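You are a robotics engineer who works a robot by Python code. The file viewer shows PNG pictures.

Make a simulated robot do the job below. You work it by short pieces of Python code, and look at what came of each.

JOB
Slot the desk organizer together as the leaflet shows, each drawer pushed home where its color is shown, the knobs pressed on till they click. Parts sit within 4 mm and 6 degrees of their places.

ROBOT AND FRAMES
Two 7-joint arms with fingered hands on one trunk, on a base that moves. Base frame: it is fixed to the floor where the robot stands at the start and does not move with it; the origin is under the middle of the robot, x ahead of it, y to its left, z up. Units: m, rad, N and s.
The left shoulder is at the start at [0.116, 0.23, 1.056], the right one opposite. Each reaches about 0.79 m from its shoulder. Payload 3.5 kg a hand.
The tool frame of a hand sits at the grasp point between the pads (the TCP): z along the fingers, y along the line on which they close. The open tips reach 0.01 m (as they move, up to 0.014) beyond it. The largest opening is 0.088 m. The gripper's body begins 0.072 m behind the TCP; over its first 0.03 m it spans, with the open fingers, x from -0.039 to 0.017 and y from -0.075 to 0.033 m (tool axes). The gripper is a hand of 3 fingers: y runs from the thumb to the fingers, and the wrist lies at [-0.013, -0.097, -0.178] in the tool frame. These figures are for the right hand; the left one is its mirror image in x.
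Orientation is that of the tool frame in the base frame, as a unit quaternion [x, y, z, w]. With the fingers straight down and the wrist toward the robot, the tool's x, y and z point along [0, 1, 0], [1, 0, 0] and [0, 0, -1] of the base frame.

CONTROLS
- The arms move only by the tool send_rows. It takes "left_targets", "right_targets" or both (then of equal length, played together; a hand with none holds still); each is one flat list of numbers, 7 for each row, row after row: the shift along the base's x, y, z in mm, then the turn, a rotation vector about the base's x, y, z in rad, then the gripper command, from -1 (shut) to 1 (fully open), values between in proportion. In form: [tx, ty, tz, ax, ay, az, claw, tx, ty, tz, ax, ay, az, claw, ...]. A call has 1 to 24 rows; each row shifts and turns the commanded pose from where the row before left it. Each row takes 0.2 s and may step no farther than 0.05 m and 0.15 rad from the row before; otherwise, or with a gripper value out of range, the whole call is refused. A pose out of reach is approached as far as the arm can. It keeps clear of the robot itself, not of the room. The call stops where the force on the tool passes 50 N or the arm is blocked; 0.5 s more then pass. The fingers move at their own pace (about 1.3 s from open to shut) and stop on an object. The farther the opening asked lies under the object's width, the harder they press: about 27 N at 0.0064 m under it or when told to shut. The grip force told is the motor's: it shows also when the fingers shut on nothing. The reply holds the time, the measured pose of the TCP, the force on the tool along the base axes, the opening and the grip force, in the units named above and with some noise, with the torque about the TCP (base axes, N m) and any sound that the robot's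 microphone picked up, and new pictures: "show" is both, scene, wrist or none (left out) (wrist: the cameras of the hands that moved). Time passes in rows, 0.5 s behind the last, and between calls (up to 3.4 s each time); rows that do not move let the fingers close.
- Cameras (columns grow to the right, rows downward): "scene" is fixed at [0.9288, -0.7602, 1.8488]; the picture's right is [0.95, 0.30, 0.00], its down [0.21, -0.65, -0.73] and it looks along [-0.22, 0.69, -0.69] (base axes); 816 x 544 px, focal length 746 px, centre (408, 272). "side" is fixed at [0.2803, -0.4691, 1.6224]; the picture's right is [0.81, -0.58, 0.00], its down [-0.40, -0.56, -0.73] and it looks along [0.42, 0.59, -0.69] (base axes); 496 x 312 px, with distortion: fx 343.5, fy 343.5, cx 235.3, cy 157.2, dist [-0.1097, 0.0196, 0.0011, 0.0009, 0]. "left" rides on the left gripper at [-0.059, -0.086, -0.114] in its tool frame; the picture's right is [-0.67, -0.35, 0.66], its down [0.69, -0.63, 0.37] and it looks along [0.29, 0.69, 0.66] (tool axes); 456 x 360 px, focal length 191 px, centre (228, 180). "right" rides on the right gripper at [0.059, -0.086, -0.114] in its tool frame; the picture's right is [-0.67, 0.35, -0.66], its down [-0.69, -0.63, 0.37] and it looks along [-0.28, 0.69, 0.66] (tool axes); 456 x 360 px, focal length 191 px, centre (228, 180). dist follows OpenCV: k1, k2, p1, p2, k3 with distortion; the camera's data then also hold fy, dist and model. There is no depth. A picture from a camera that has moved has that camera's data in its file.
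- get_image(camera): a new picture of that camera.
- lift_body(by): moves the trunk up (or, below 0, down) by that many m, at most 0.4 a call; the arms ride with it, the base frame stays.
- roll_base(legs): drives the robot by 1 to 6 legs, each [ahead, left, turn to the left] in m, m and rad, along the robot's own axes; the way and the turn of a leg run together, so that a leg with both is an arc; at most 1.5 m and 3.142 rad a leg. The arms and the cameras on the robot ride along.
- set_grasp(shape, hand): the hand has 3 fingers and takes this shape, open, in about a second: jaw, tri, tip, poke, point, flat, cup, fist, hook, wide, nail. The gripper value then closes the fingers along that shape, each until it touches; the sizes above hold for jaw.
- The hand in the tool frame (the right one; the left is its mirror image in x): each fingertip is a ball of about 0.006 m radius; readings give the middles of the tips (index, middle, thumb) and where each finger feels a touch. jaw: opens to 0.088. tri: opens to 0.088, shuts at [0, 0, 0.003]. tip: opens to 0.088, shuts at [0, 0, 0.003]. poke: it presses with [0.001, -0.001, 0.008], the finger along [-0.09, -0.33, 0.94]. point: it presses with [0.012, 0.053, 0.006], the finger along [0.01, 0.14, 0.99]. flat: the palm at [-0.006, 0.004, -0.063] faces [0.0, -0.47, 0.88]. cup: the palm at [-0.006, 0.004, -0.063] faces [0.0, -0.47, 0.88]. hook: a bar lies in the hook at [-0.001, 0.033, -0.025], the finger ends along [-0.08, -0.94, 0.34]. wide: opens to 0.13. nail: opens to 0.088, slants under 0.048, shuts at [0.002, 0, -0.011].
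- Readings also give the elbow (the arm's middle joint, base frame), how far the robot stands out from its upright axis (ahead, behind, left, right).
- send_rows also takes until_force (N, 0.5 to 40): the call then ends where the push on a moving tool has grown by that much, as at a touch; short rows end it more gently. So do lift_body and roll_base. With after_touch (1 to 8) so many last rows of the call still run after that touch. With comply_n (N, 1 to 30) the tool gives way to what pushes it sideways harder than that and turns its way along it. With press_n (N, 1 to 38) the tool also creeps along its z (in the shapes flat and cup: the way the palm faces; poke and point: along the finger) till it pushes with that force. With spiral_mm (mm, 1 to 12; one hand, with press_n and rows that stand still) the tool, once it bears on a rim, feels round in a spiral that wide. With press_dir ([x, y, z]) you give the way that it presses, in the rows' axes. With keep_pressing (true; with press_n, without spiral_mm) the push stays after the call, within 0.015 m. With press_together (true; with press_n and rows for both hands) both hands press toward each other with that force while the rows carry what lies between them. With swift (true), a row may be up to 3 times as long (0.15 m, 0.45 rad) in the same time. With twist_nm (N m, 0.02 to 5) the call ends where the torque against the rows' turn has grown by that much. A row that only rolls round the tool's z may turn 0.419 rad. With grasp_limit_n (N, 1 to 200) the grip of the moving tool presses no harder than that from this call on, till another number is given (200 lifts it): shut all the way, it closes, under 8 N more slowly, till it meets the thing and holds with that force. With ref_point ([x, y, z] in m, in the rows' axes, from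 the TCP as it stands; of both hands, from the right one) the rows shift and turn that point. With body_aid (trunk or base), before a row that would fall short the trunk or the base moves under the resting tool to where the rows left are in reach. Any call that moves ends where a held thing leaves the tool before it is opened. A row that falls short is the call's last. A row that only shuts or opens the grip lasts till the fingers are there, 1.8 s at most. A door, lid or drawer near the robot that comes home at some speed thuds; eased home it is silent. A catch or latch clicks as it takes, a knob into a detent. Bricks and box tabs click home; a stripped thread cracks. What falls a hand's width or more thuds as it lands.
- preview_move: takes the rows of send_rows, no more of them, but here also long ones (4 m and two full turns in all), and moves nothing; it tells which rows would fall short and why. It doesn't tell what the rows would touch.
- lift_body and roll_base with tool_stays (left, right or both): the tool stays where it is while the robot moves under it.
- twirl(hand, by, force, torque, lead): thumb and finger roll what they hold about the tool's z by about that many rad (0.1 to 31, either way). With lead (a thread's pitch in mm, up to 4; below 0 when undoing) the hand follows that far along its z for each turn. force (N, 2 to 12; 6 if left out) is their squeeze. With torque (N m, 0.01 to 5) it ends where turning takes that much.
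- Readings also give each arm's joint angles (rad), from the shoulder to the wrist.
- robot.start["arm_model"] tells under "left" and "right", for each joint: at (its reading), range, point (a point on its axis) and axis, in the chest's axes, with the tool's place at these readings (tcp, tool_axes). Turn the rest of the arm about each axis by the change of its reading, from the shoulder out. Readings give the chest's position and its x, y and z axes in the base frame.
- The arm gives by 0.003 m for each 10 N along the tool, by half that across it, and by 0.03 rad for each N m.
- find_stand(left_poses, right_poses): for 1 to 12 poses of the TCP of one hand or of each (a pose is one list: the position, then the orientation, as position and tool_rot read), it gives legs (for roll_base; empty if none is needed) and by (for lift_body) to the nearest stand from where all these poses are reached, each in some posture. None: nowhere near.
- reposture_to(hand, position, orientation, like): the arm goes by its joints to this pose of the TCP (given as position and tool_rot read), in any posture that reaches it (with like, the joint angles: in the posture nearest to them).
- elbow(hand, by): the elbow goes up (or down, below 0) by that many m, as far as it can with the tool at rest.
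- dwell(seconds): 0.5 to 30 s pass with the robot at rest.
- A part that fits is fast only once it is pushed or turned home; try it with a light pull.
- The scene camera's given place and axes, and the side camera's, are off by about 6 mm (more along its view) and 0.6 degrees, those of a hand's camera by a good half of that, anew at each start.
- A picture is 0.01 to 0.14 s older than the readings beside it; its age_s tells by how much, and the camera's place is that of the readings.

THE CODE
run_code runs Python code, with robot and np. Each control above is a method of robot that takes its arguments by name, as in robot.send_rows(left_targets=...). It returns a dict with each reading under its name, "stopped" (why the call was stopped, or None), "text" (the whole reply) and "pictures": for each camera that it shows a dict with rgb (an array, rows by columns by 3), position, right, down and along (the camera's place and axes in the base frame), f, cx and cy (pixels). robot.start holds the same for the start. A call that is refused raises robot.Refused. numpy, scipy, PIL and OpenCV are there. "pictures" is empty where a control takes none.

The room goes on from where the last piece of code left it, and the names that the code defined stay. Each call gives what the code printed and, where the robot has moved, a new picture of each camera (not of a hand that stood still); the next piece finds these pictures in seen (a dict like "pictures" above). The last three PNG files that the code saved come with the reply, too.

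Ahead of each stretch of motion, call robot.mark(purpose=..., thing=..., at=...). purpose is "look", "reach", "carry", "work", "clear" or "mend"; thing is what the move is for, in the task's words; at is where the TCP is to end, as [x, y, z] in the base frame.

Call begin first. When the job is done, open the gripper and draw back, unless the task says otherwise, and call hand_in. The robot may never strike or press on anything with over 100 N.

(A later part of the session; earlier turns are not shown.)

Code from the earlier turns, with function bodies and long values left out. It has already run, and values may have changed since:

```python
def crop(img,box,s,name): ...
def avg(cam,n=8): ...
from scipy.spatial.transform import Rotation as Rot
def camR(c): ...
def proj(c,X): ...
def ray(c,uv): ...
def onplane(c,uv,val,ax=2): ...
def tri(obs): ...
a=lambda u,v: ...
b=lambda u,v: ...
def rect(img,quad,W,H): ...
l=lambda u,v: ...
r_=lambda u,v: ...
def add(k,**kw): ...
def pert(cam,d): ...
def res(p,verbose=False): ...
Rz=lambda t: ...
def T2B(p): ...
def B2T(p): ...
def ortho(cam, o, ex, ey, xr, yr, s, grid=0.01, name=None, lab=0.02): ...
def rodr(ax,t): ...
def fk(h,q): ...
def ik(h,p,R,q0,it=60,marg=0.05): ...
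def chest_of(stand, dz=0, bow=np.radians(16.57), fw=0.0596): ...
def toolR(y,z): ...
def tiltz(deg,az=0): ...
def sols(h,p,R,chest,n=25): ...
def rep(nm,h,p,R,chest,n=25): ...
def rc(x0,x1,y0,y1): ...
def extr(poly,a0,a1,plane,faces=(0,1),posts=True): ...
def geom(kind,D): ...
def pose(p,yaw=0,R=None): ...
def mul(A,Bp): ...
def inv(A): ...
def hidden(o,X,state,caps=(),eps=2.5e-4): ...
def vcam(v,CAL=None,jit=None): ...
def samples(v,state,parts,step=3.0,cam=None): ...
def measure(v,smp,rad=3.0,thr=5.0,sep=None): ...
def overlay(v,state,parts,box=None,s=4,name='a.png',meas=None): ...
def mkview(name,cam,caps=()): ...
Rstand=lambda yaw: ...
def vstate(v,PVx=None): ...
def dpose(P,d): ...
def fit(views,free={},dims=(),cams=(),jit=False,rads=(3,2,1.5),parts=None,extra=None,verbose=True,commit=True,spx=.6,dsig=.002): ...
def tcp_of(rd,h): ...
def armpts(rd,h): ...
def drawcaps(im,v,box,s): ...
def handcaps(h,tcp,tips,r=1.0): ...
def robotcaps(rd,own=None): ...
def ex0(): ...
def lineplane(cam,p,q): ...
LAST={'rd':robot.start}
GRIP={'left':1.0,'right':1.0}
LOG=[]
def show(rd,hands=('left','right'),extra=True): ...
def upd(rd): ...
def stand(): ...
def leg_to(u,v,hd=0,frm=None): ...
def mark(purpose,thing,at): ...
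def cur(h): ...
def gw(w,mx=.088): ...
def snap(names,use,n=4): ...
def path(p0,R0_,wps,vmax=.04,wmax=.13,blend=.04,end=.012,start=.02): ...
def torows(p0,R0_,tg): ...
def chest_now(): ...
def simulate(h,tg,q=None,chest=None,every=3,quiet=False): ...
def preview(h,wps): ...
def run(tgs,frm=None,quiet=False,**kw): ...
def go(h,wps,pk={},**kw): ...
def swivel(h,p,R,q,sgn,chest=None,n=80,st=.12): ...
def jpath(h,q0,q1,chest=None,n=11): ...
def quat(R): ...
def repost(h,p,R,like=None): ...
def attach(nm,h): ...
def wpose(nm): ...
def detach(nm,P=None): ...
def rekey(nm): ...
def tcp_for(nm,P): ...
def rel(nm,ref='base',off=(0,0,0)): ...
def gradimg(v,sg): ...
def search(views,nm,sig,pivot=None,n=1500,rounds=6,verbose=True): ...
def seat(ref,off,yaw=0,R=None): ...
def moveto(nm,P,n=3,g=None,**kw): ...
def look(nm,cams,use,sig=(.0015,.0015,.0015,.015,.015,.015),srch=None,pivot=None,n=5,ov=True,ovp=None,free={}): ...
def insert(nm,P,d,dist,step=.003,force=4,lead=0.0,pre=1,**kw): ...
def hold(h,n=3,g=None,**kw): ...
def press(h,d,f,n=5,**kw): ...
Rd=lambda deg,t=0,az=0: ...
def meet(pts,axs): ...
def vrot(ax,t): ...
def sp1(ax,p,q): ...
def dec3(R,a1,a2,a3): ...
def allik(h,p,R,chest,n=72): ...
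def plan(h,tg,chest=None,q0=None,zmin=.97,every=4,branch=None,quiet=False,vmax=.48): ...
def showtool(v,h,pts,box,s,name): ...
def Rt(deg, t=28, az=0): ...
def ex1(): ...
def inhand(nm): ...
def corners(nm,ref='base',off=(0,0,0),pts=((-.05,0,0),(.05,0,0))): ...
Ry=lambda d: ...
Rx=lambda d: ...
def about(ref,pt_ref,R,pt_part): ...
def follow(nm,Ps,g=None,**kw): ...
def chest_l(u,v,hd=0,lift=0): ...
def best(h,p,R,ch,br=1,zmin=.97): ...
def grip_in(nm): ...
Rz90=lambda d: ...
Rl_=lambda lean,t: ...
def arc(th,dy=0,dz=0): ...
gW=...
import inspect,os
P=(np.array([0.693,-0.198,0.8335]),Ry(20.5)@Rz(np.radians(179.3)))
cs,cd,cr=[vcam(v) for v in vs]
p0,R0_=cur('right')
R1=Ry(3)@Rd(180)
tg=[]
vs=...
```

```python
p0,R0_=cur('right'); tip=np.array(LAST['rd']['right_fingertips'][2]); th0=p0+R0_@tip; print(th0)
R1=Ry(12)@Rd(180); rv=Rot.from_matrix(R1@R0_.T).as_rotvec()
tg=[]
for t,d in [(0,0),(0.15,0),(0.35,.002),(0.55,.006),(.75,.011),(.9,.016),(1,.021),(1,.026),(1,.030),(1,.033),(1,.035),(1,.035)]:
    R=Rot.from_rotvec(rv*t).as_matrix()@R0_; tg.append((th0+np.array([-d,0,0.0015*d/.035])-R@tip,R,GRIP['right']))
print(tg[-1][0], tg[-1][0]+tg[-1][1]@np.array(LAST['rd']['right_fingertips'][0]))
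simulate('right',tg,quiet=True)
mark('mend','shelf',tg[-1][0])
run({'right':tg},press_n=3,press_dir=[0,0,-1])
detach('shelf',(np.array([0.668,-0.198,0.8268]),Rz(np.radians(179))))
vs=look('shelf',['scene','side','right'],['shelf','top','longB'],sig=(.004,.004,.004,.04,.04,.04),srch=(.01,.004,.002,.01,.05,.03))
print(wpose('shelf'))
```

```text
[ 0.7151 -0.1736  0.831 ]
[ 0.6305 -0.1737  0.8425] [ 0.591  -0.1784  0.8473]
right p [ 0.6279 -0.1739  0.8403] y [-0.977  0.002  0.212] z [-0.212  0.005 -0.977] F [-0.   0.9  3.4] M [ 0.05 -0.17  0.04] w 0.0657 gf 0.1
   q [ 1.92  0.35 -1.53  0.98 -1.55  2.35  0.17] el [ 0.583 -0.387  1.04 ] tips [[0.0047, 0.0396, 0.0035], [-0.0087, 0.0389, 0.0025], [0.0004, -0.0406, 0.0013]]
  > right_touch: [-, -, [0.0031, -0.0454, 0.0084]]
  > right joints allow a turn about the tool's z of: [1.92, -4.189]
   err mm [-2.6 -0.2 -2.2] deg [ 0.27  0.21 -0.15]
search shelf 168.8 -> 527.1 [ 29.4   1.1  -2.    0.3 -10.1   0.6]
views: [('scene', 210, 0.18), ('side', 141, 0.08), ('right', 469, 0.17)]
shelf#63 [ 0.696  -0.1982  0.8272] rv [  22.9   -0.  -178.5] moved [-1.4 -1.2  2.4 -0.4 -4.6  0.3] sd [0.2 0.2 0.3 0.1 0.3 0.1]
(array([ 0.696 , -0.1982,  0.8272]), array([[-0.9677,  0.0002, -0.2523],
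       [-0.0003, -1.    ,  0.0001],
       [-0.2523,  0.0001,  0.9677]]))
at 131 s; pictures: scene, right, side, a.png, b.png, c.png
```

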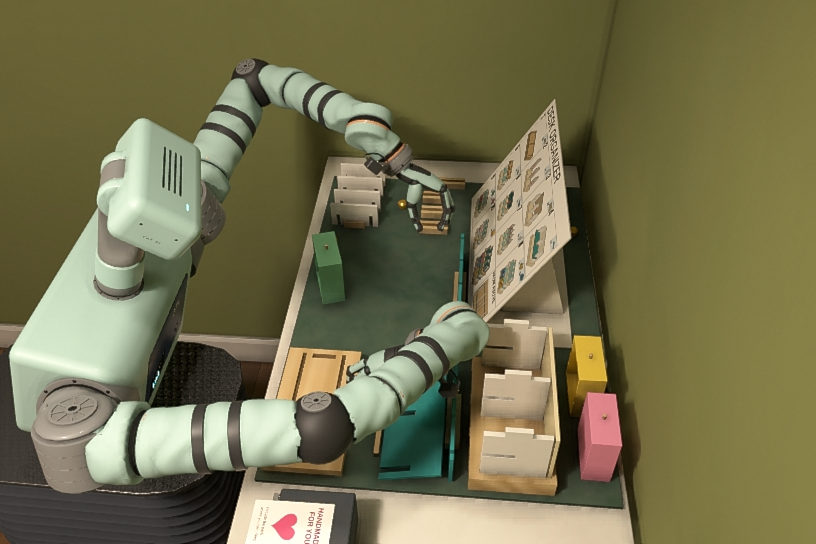

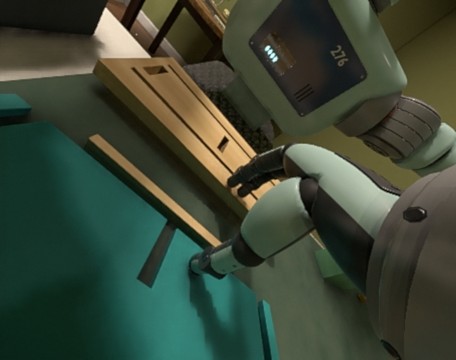

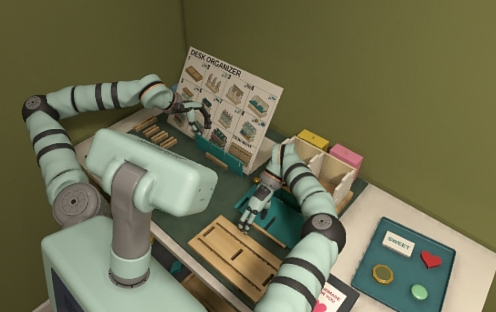

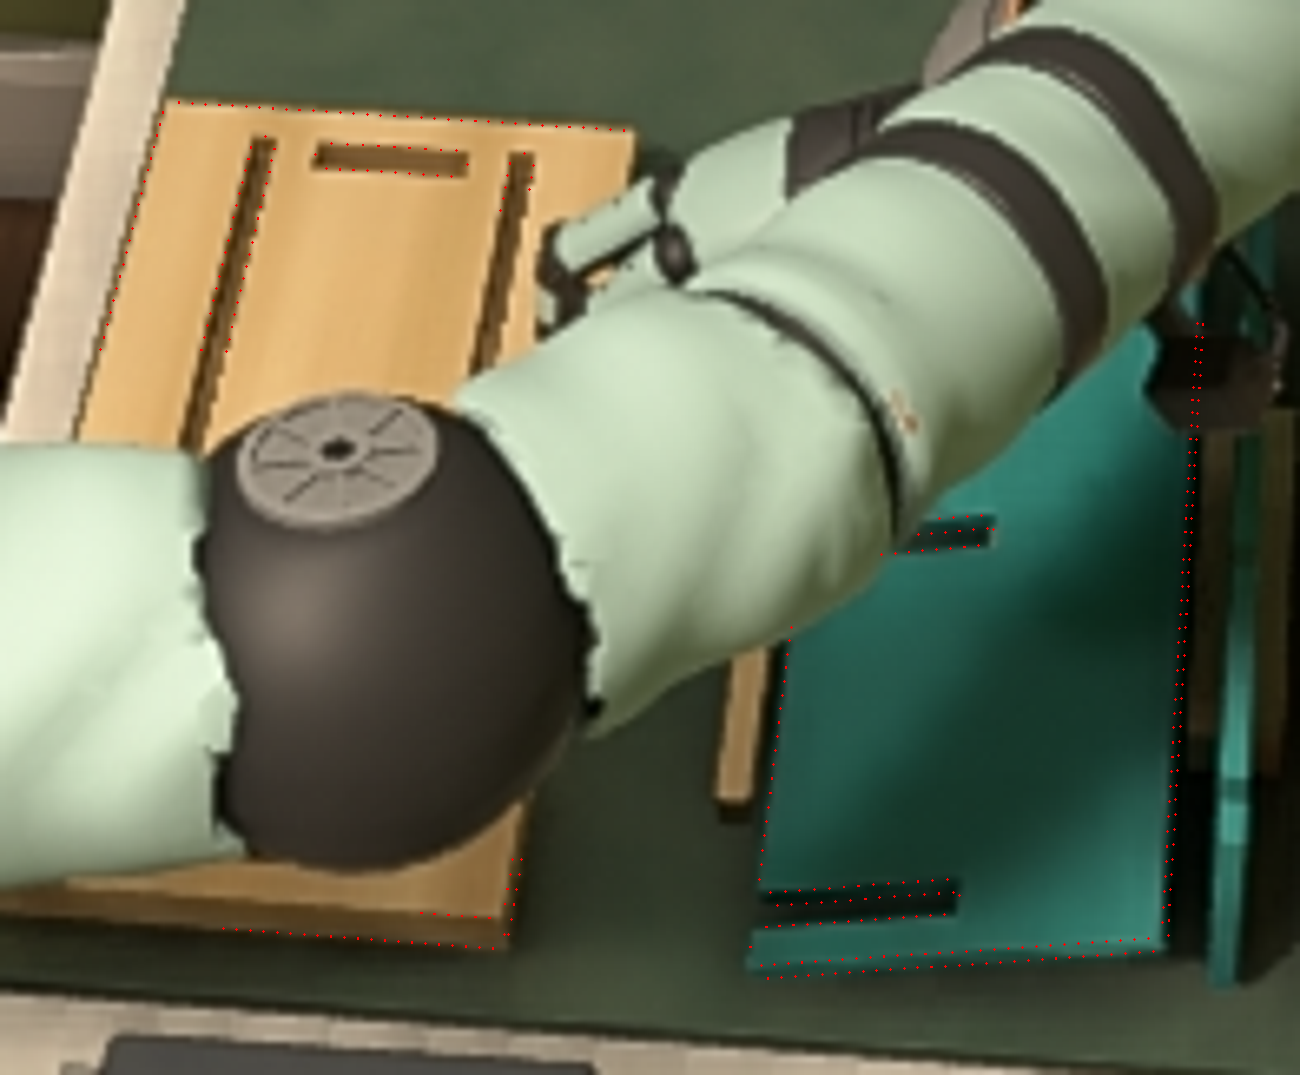

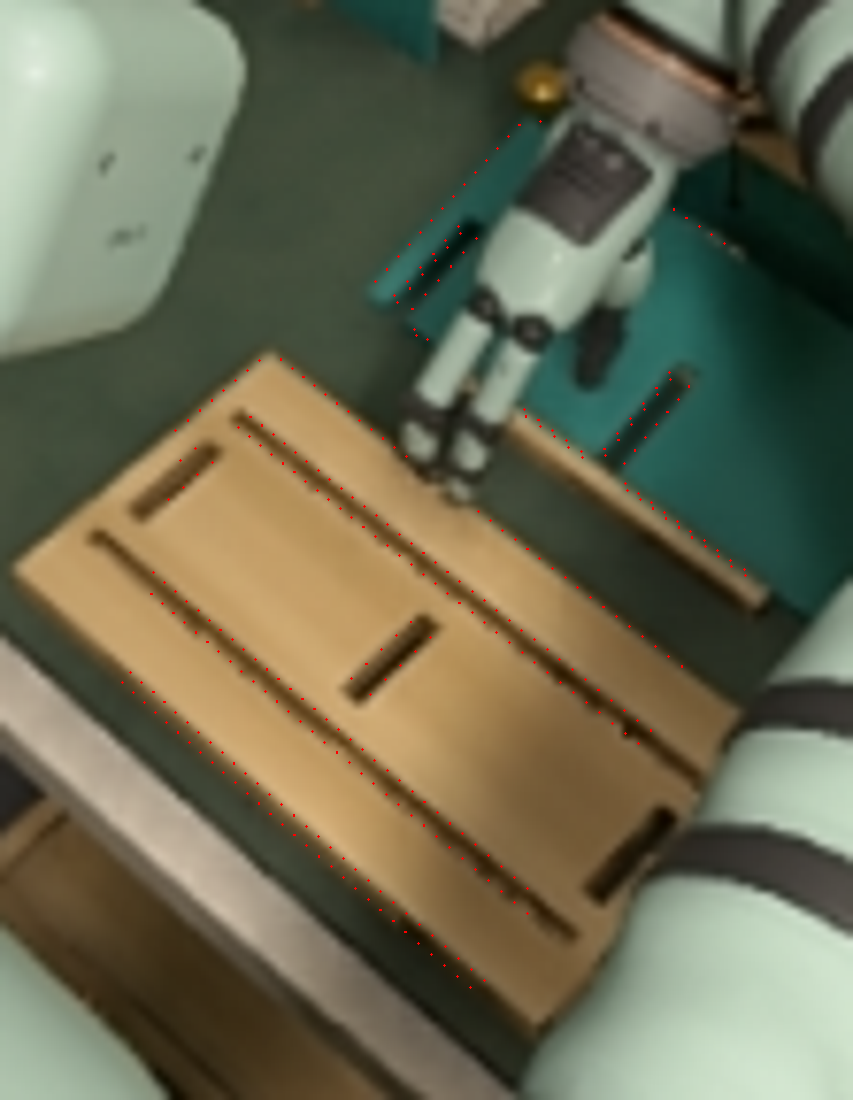

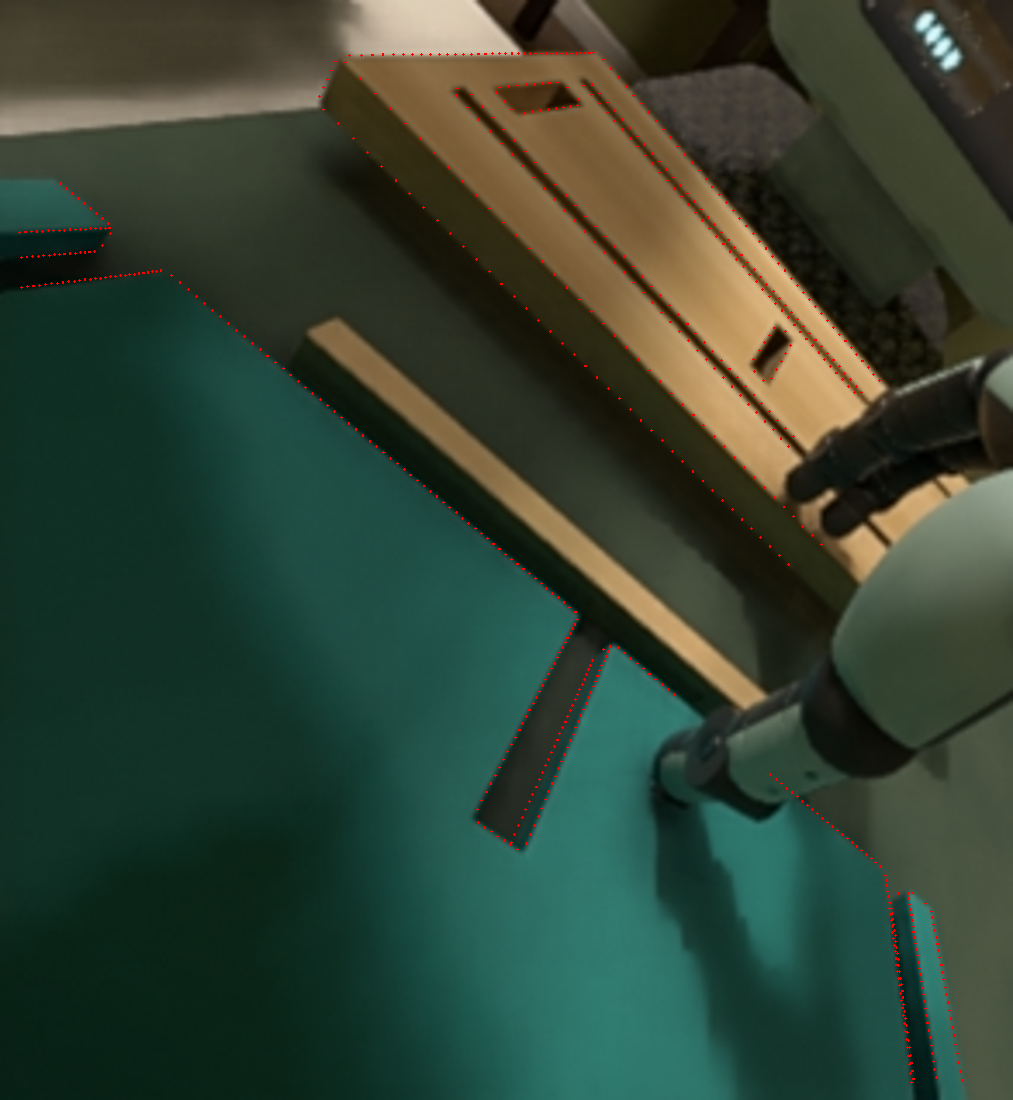

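```python
p0,R0_=cur('right'); R1=Ry(7)@Rd(180); tipW=np.array([0,-.070,-.0122]); g0=GRIP['right']
pe=np.array([0.704,-0.1982,0.8385])-R1@tipW; print(pe)
rv=Rot.from_matrix(R1@R0_.T).as_rotvec(); Rk=lambda t:Rot.from_rotvec(rv*t).as_matrix()@R0_
tg=[(p0+[0,0,.003],Rk(0),g0),(p0+[0,0,.007],Rk(0),g0),(p0+[0,0,.012],Rk(.1),g0),(p0+[.001,-.003,.016],Rk(.3),1),(p0+[.002,-.010,.016],Rk(.55),1),(p0+[.003,-.018,.012],Rk(.8),1),(pe+[0,0.002,.008],R1,1),(pe+[0,0,.003],R1,1),(pe,R1,1)]
simulate('right',tg,quiet=True)
mark('mend','shelf',pe)
run({'right':tg})
detach('shelf',(np.array([0.699,-0.198,0.8275]),Ry(8)@Rz(np.radians(180))))
vs=look('shelf',['scene','side','right'],['shelf','top','longB'],sig=(.004,.004,.004,.04,.04,.04),srch=(.003,.002,.002,.01,.12,.02))
print(wpose('shelf'))
```

```text
[ 0.633  -0.1982  0.8349]
right p [ 0.6333 -0.1997  0.8323] y [-0.991 -0.006  0.13 ] z [-0.13  -0.011 -0.991] F [-0.3 -0.   0.4] M [-0.   -0.01  0.01] w 0.1298 gf 0.1
   q [ 1.9   0.45 -1.51  1.13 -1.57  2.26  0.26] el [ 0.586 -0.415  1.044] tips [[0.0056, 0.0701, -0.0113], [-0.009, 0.0705, -0.0112], [0.0004, -0.0706, -0.0129]]
  > right joints allow a turn about the tool's z of: [1.92, -4.189]
   err mm [ 0.2 -1.5 -2.6] deg [-0.59  0.48  0.44]
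search shelf 274.7 -> 660.6 [ 0.3  0.5  1.2  0.2  9.  -0.1]
views: [('scene', 201, 0.15), ('side', 154, 0.07), ('right', 490, 0.18)]
shelf#65 [ 0.6994 -0.198   0.8283] rv [ 25.7  -0.2 178.1] moved [ 0.  -0.5 -0.4 -0.1 -0.6  0.1] sd [0.2 0.2 0.3 0.1 0.4 0.1]
(array([ 0.6994, -0.198 ,  0.8283]), array([[-0.9593, -0.0007,  0.2825],
       [-0.    , -1.    , -0.0025],
       [ 0.2825, -0.0024,  0.9593]]))
at 133 s; pictures: scene, right, side, a.png, b.png, c.png
```

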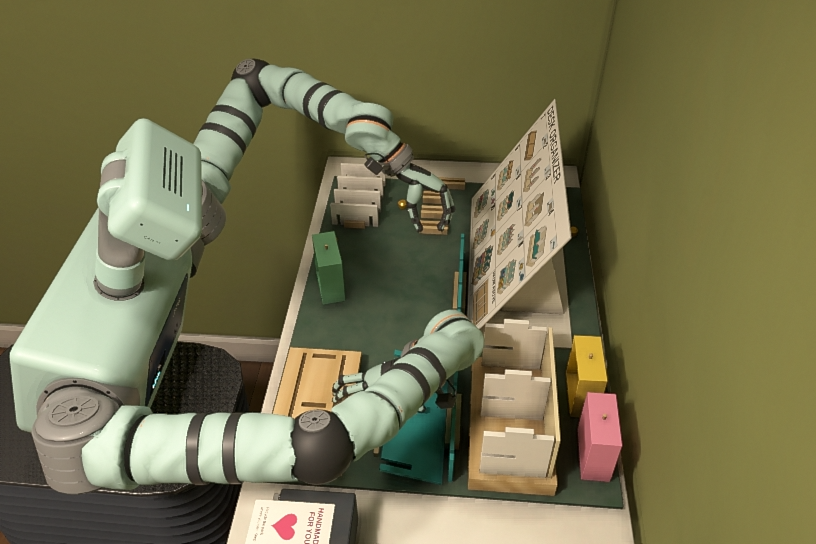

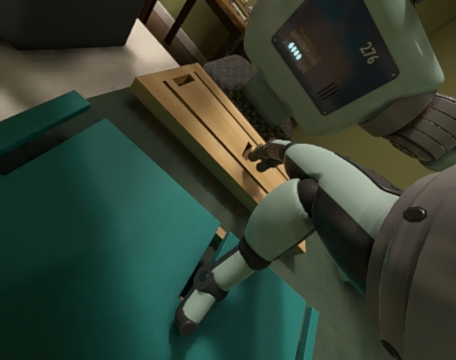

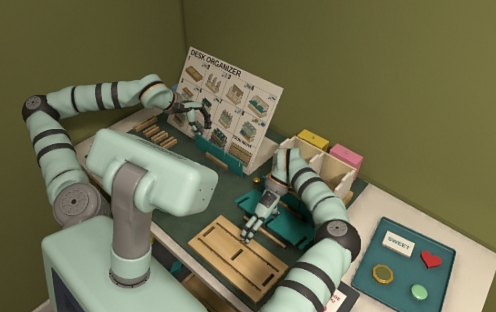

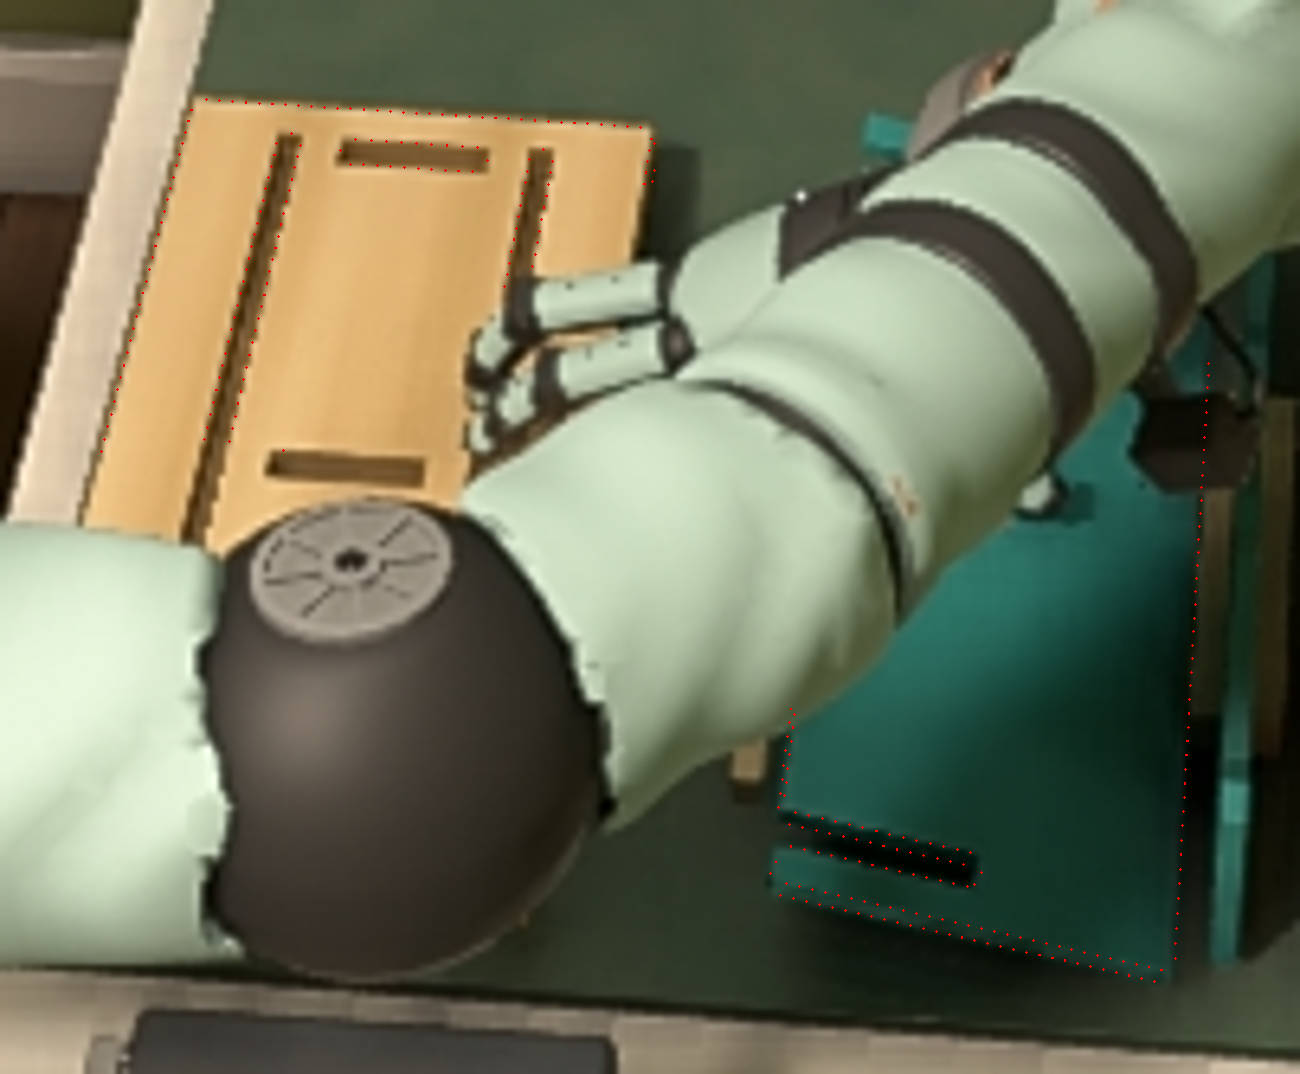

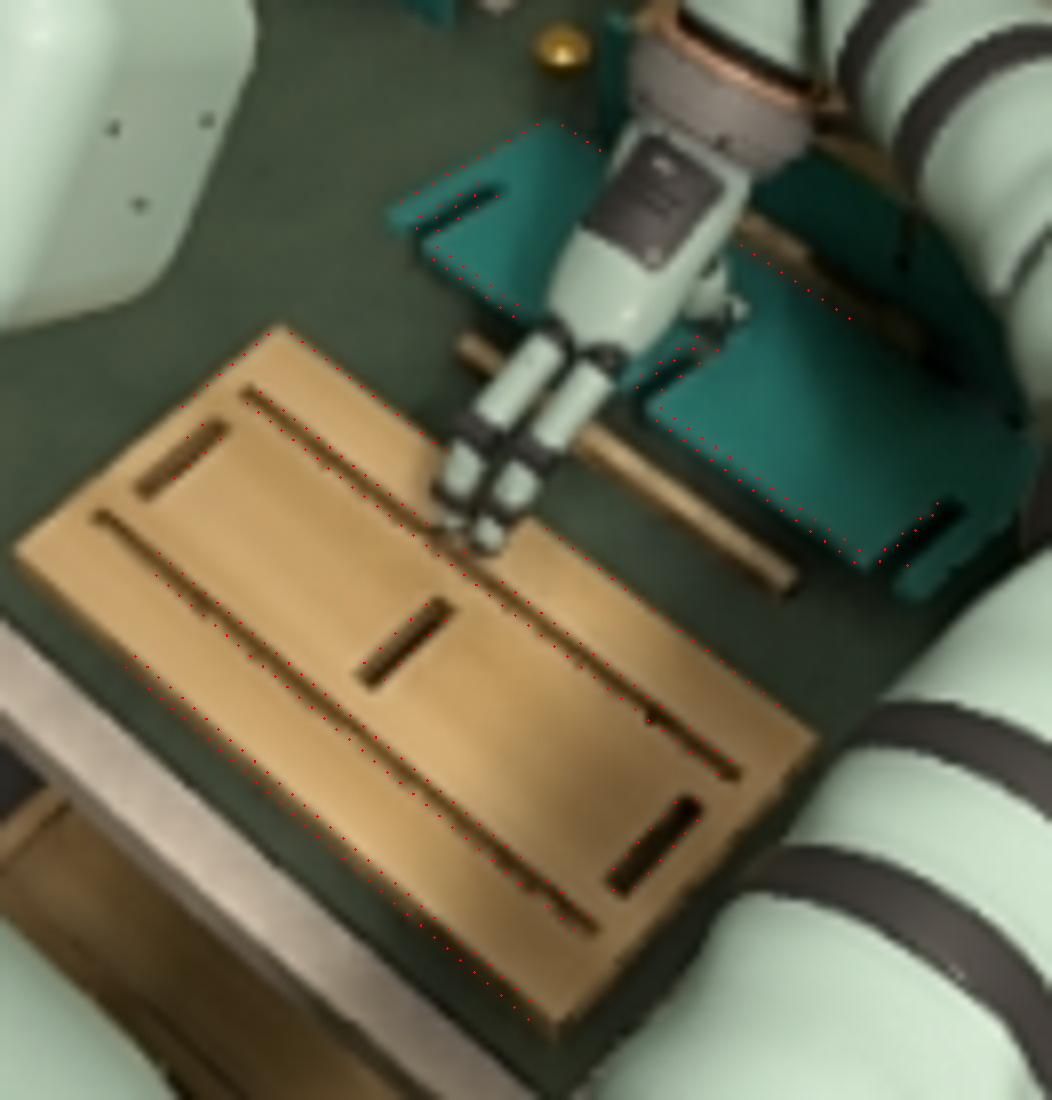

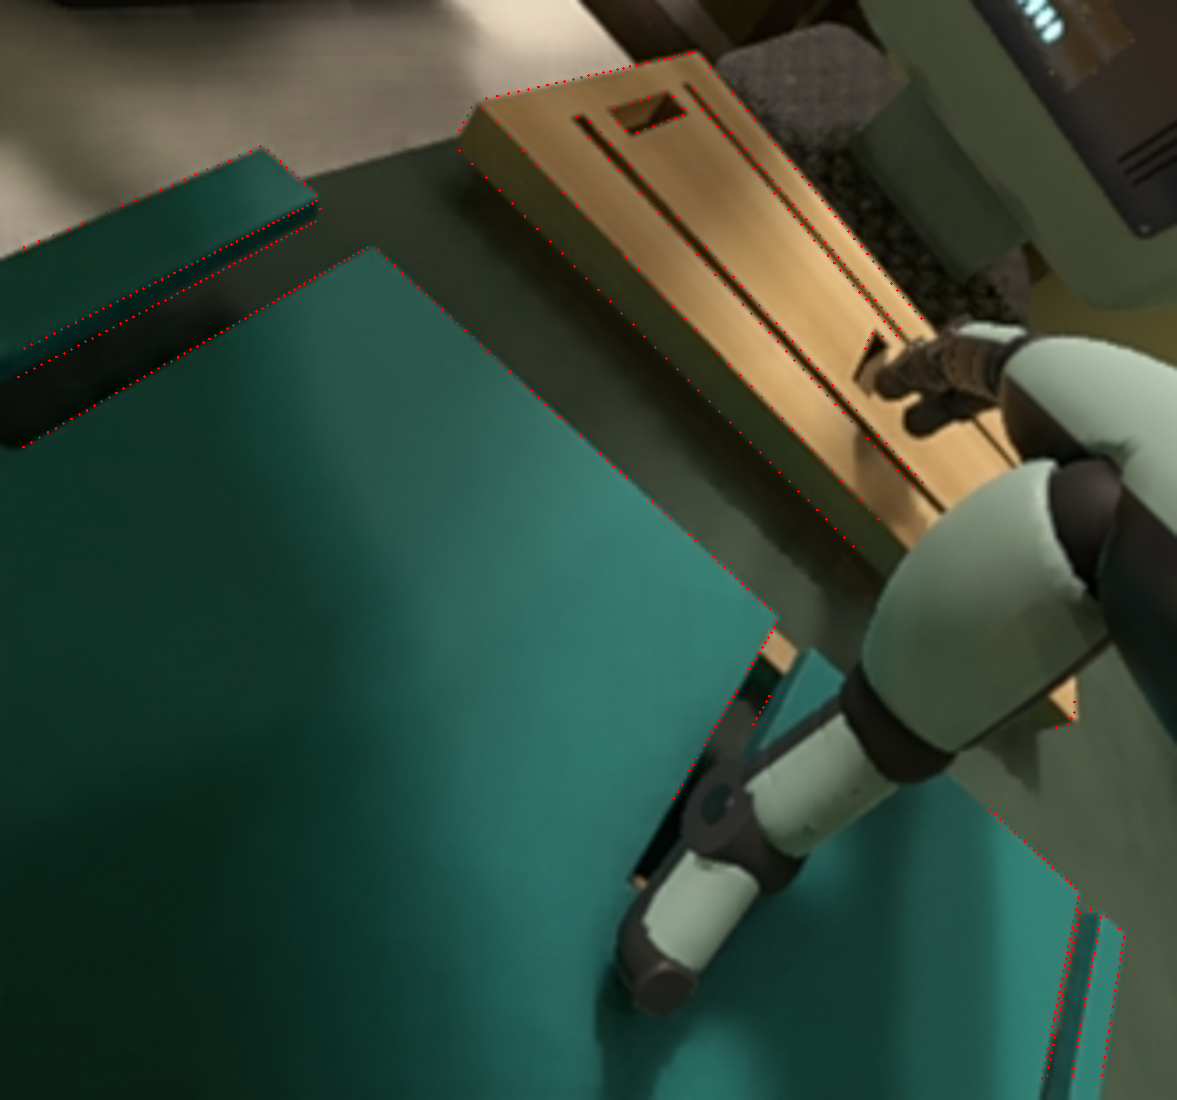

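```python
p0,R0_=cur('right')
tg=[(p0+[-d,0,dz],R0_,1) for d,dz in [(0,-.003),(0,-.0045),(0,-.005),(.002,-.005),(.005,-.0045),(.009,-.004),(.013,-.004),(.018,-.004),(.023,-.004),(.028,-.004),(.032,-.004),(.035,-.004),(.036,-.004)]]
mark('mend','shelf',tg[-1][0])
run({'right':tg},press_n=4,press_dir=[0,0,-1])
detach('shelf',(np.array([0.668,-0.198,0.8268]),Rz(np.radians(180))))
vs=look('shelf',['scene','side','right'],['shelf','top','longB'],sig=(.004,.004,.004,.04,.04,.04),srch=(.01,.003,.002,.01,.05,.03))
print(wpose('shelf'))
```

```text
right p [ 0.5976 -0.1983  0.8213] y [-0.991 -0.008  0.13 ] z [-0.13  -0.011 -0.991] F [-0.4  0.6 -0.7] M [-0.03 -0.03  0.05] w 0.1298 gf 0.1
   q [ 1.83  0.51 -1.44  1.34 -1.55  2.13  0.47] el [ 0.585 -0.44   1.033] tips [[0.0056, 0.0701, -0.0113], [-0.009, 0.0705, -0.0112], [0.0004, -0.0706, -0.0129]]
  > right_touch: [-, -, [0.0013, -0.0733, -0.0084]]
  > right joints allow a turn about the tool's z of: [2.269, -4.189]
   err mm [ 0.3  1.4 -7. ] deg [0.01 0.01 0.09]
search shelf 176.3 -> 510.5 [ 27.3   1.   -0.3   0.3 -10.2  -0.4]
views: [('scene', 222, 0.16), ('side', 146, 0.08), ('right', 476, 0.18)]
shelf#67 [ 0.6956 -0.1972  0.8268] rv [-17.1   0.1 179. ] moved [ 0.3 -0.3  0.3 -0.4 -0.7  0.1] sd [0.3 0.2 0.5 0.1 0.6 0.1]
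(array([ 0.6956, -0.1972,  0.8268]), array([[-0.9819, -0.004 , -0.1895],
       [ 0.0038, -1.    ,  0.0016],
       [-0.1895,  0.0008,  0.9819]]))
at 136 s; pictures: scene, right, side, a.png, b.png, c.png
```

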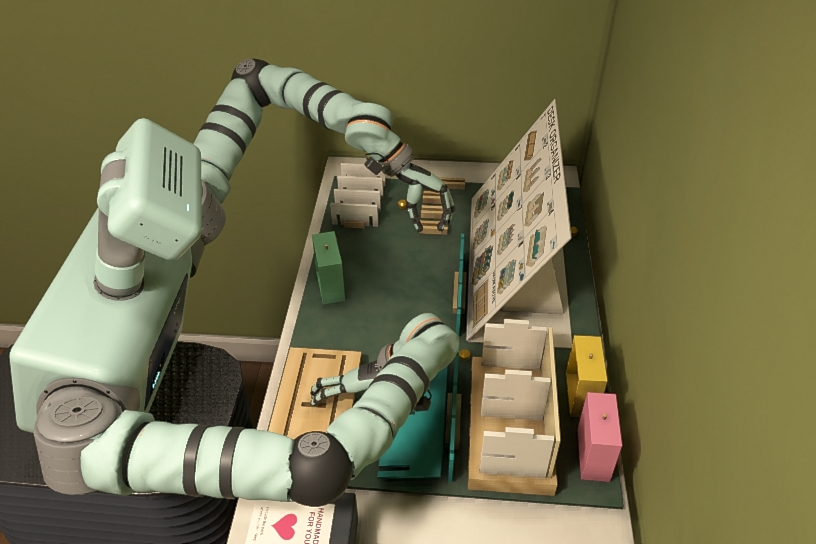

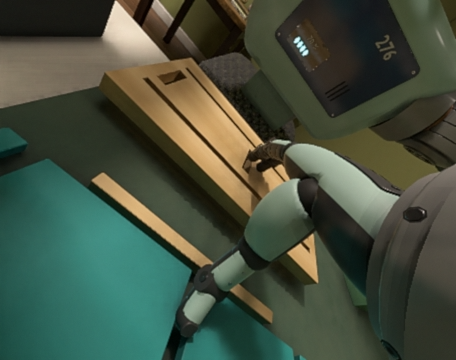

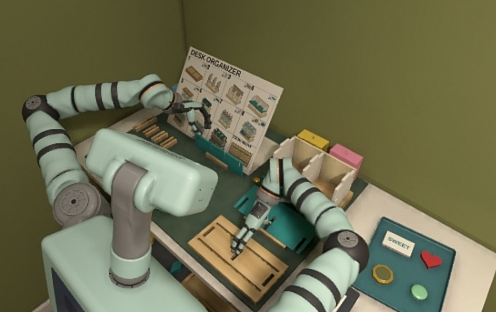

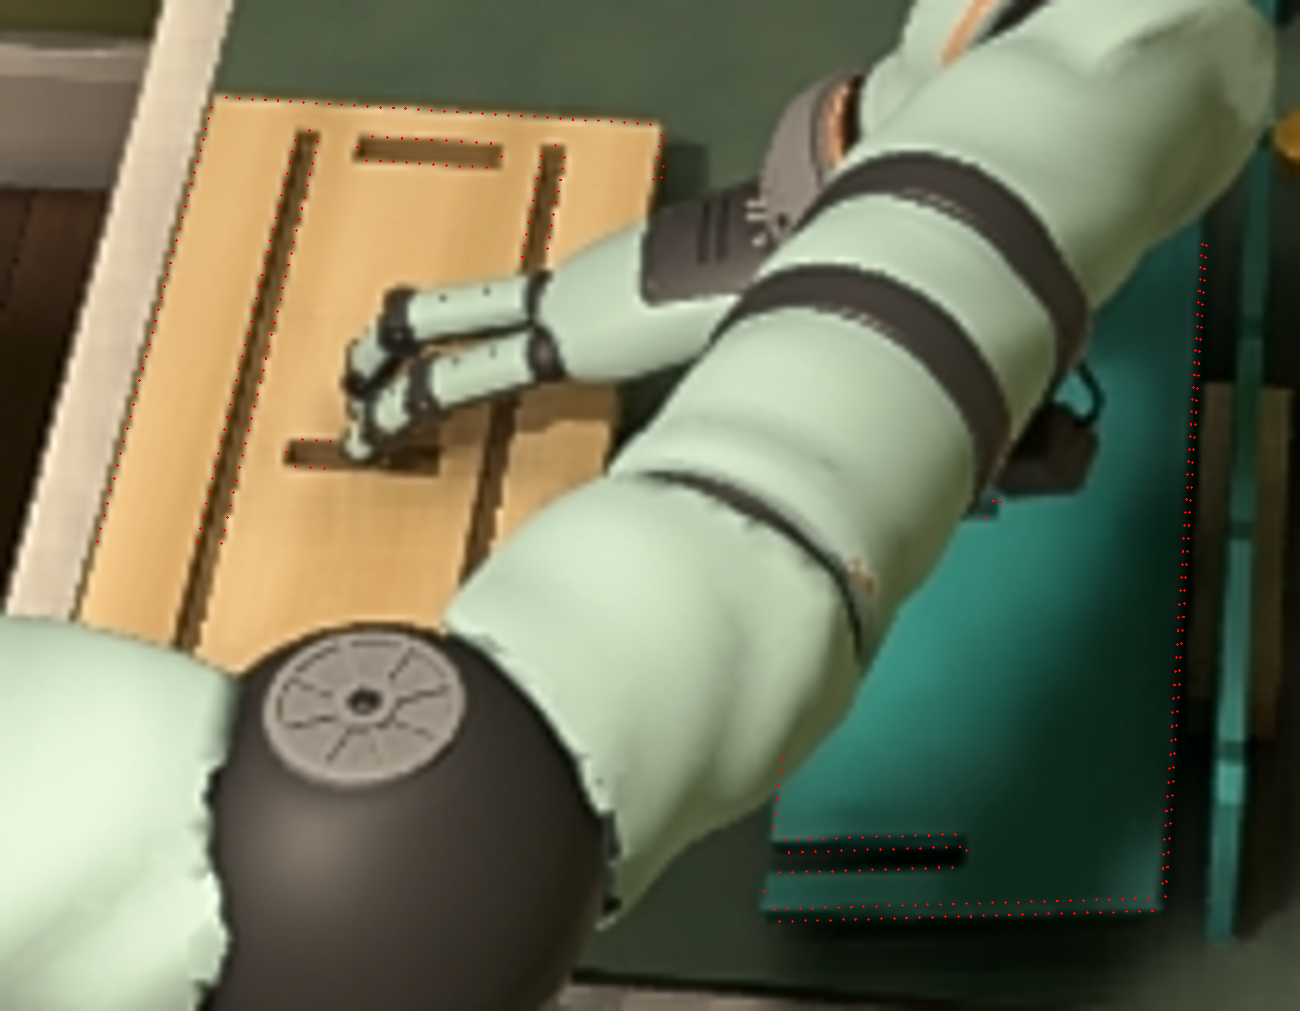

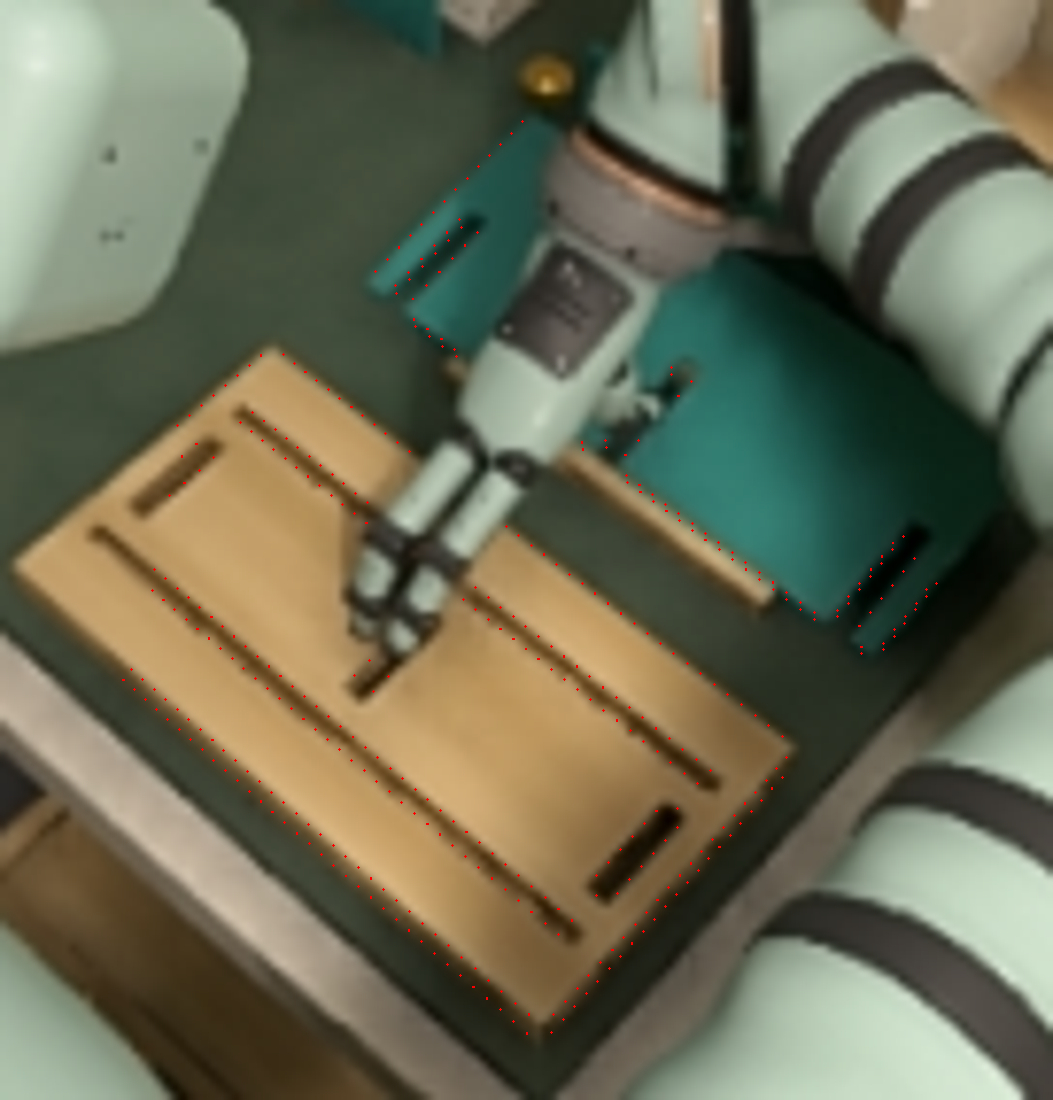

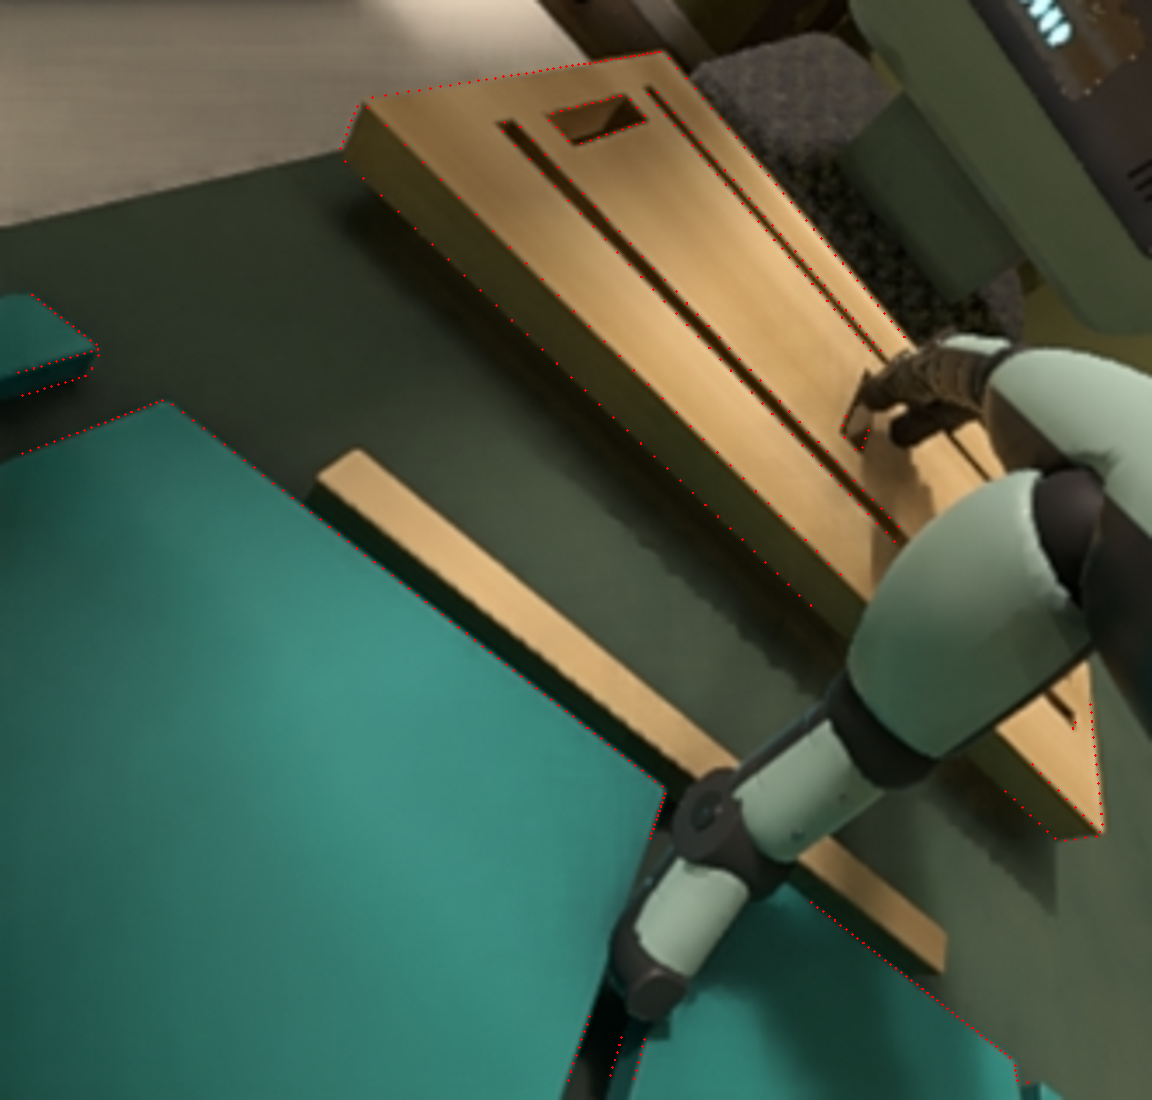

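```python
vs=snap(['scene','side','right'],['shelf'],n=6)
cs,cd,cr=[vcam(v) for v in vs]
crop(vs[2]['cam']['rgb'],(0,0,200,140),6,'a.png'); crop(vs[0]['cam']['rgb'],(230,440,490,544),5,'b.png')
for px in [(110,38),(0,46)]:
    print(px,B2T(onplane(cr,px,.808)).round(4))
for px in [(357,497),(280,491)]:
    print(px,[B2T(onplane(cs,px,z)).round(3) for z in (.83,.85,.87,.89)])
RL=Rt(0,5,-90); RR=Rt(180,5,90); print(RL.round(2),RR.round(2)); print(Rd(0,5,-90).round(2))
```

```text
(110, 38) [ 0.5154 -0.3734  0.808 ]
(0, 46) [ 0.6066 -0.3668  0.808 ]
(357, 497) [array([ 0.62 , -0.361,  0.83 ]), array([ 0.623, -0.372,  0.85 ]), array([ 0.626, -0.383,  0.87 ]), array([ 0.628, -0.395,  0.89 ])]
(280, 491) [array([ 0.503, -0.36 ,  0.83 ]), array([ 0.508, -0.372,  0.85 ]), array([ 0.513, -0.383,  0.87 ]), array([ 0.518, -0.394,  0.89 ])]
[[ 0.    1.    0.  ]
 [ 1.    0.   -0.09]
 [-0.09  0.   -1.  ]] [[-0.   -1.    0.  ]
 [-1.    0.    0.09]
 [-0.09  0.   -1.  ]]
[[ 0.    1.    0.  ]
 [ 1.    0.   -0.09]
 [-0.09  0.   -1.  ]]
at 136 s; pictures: a.png, b.png
```

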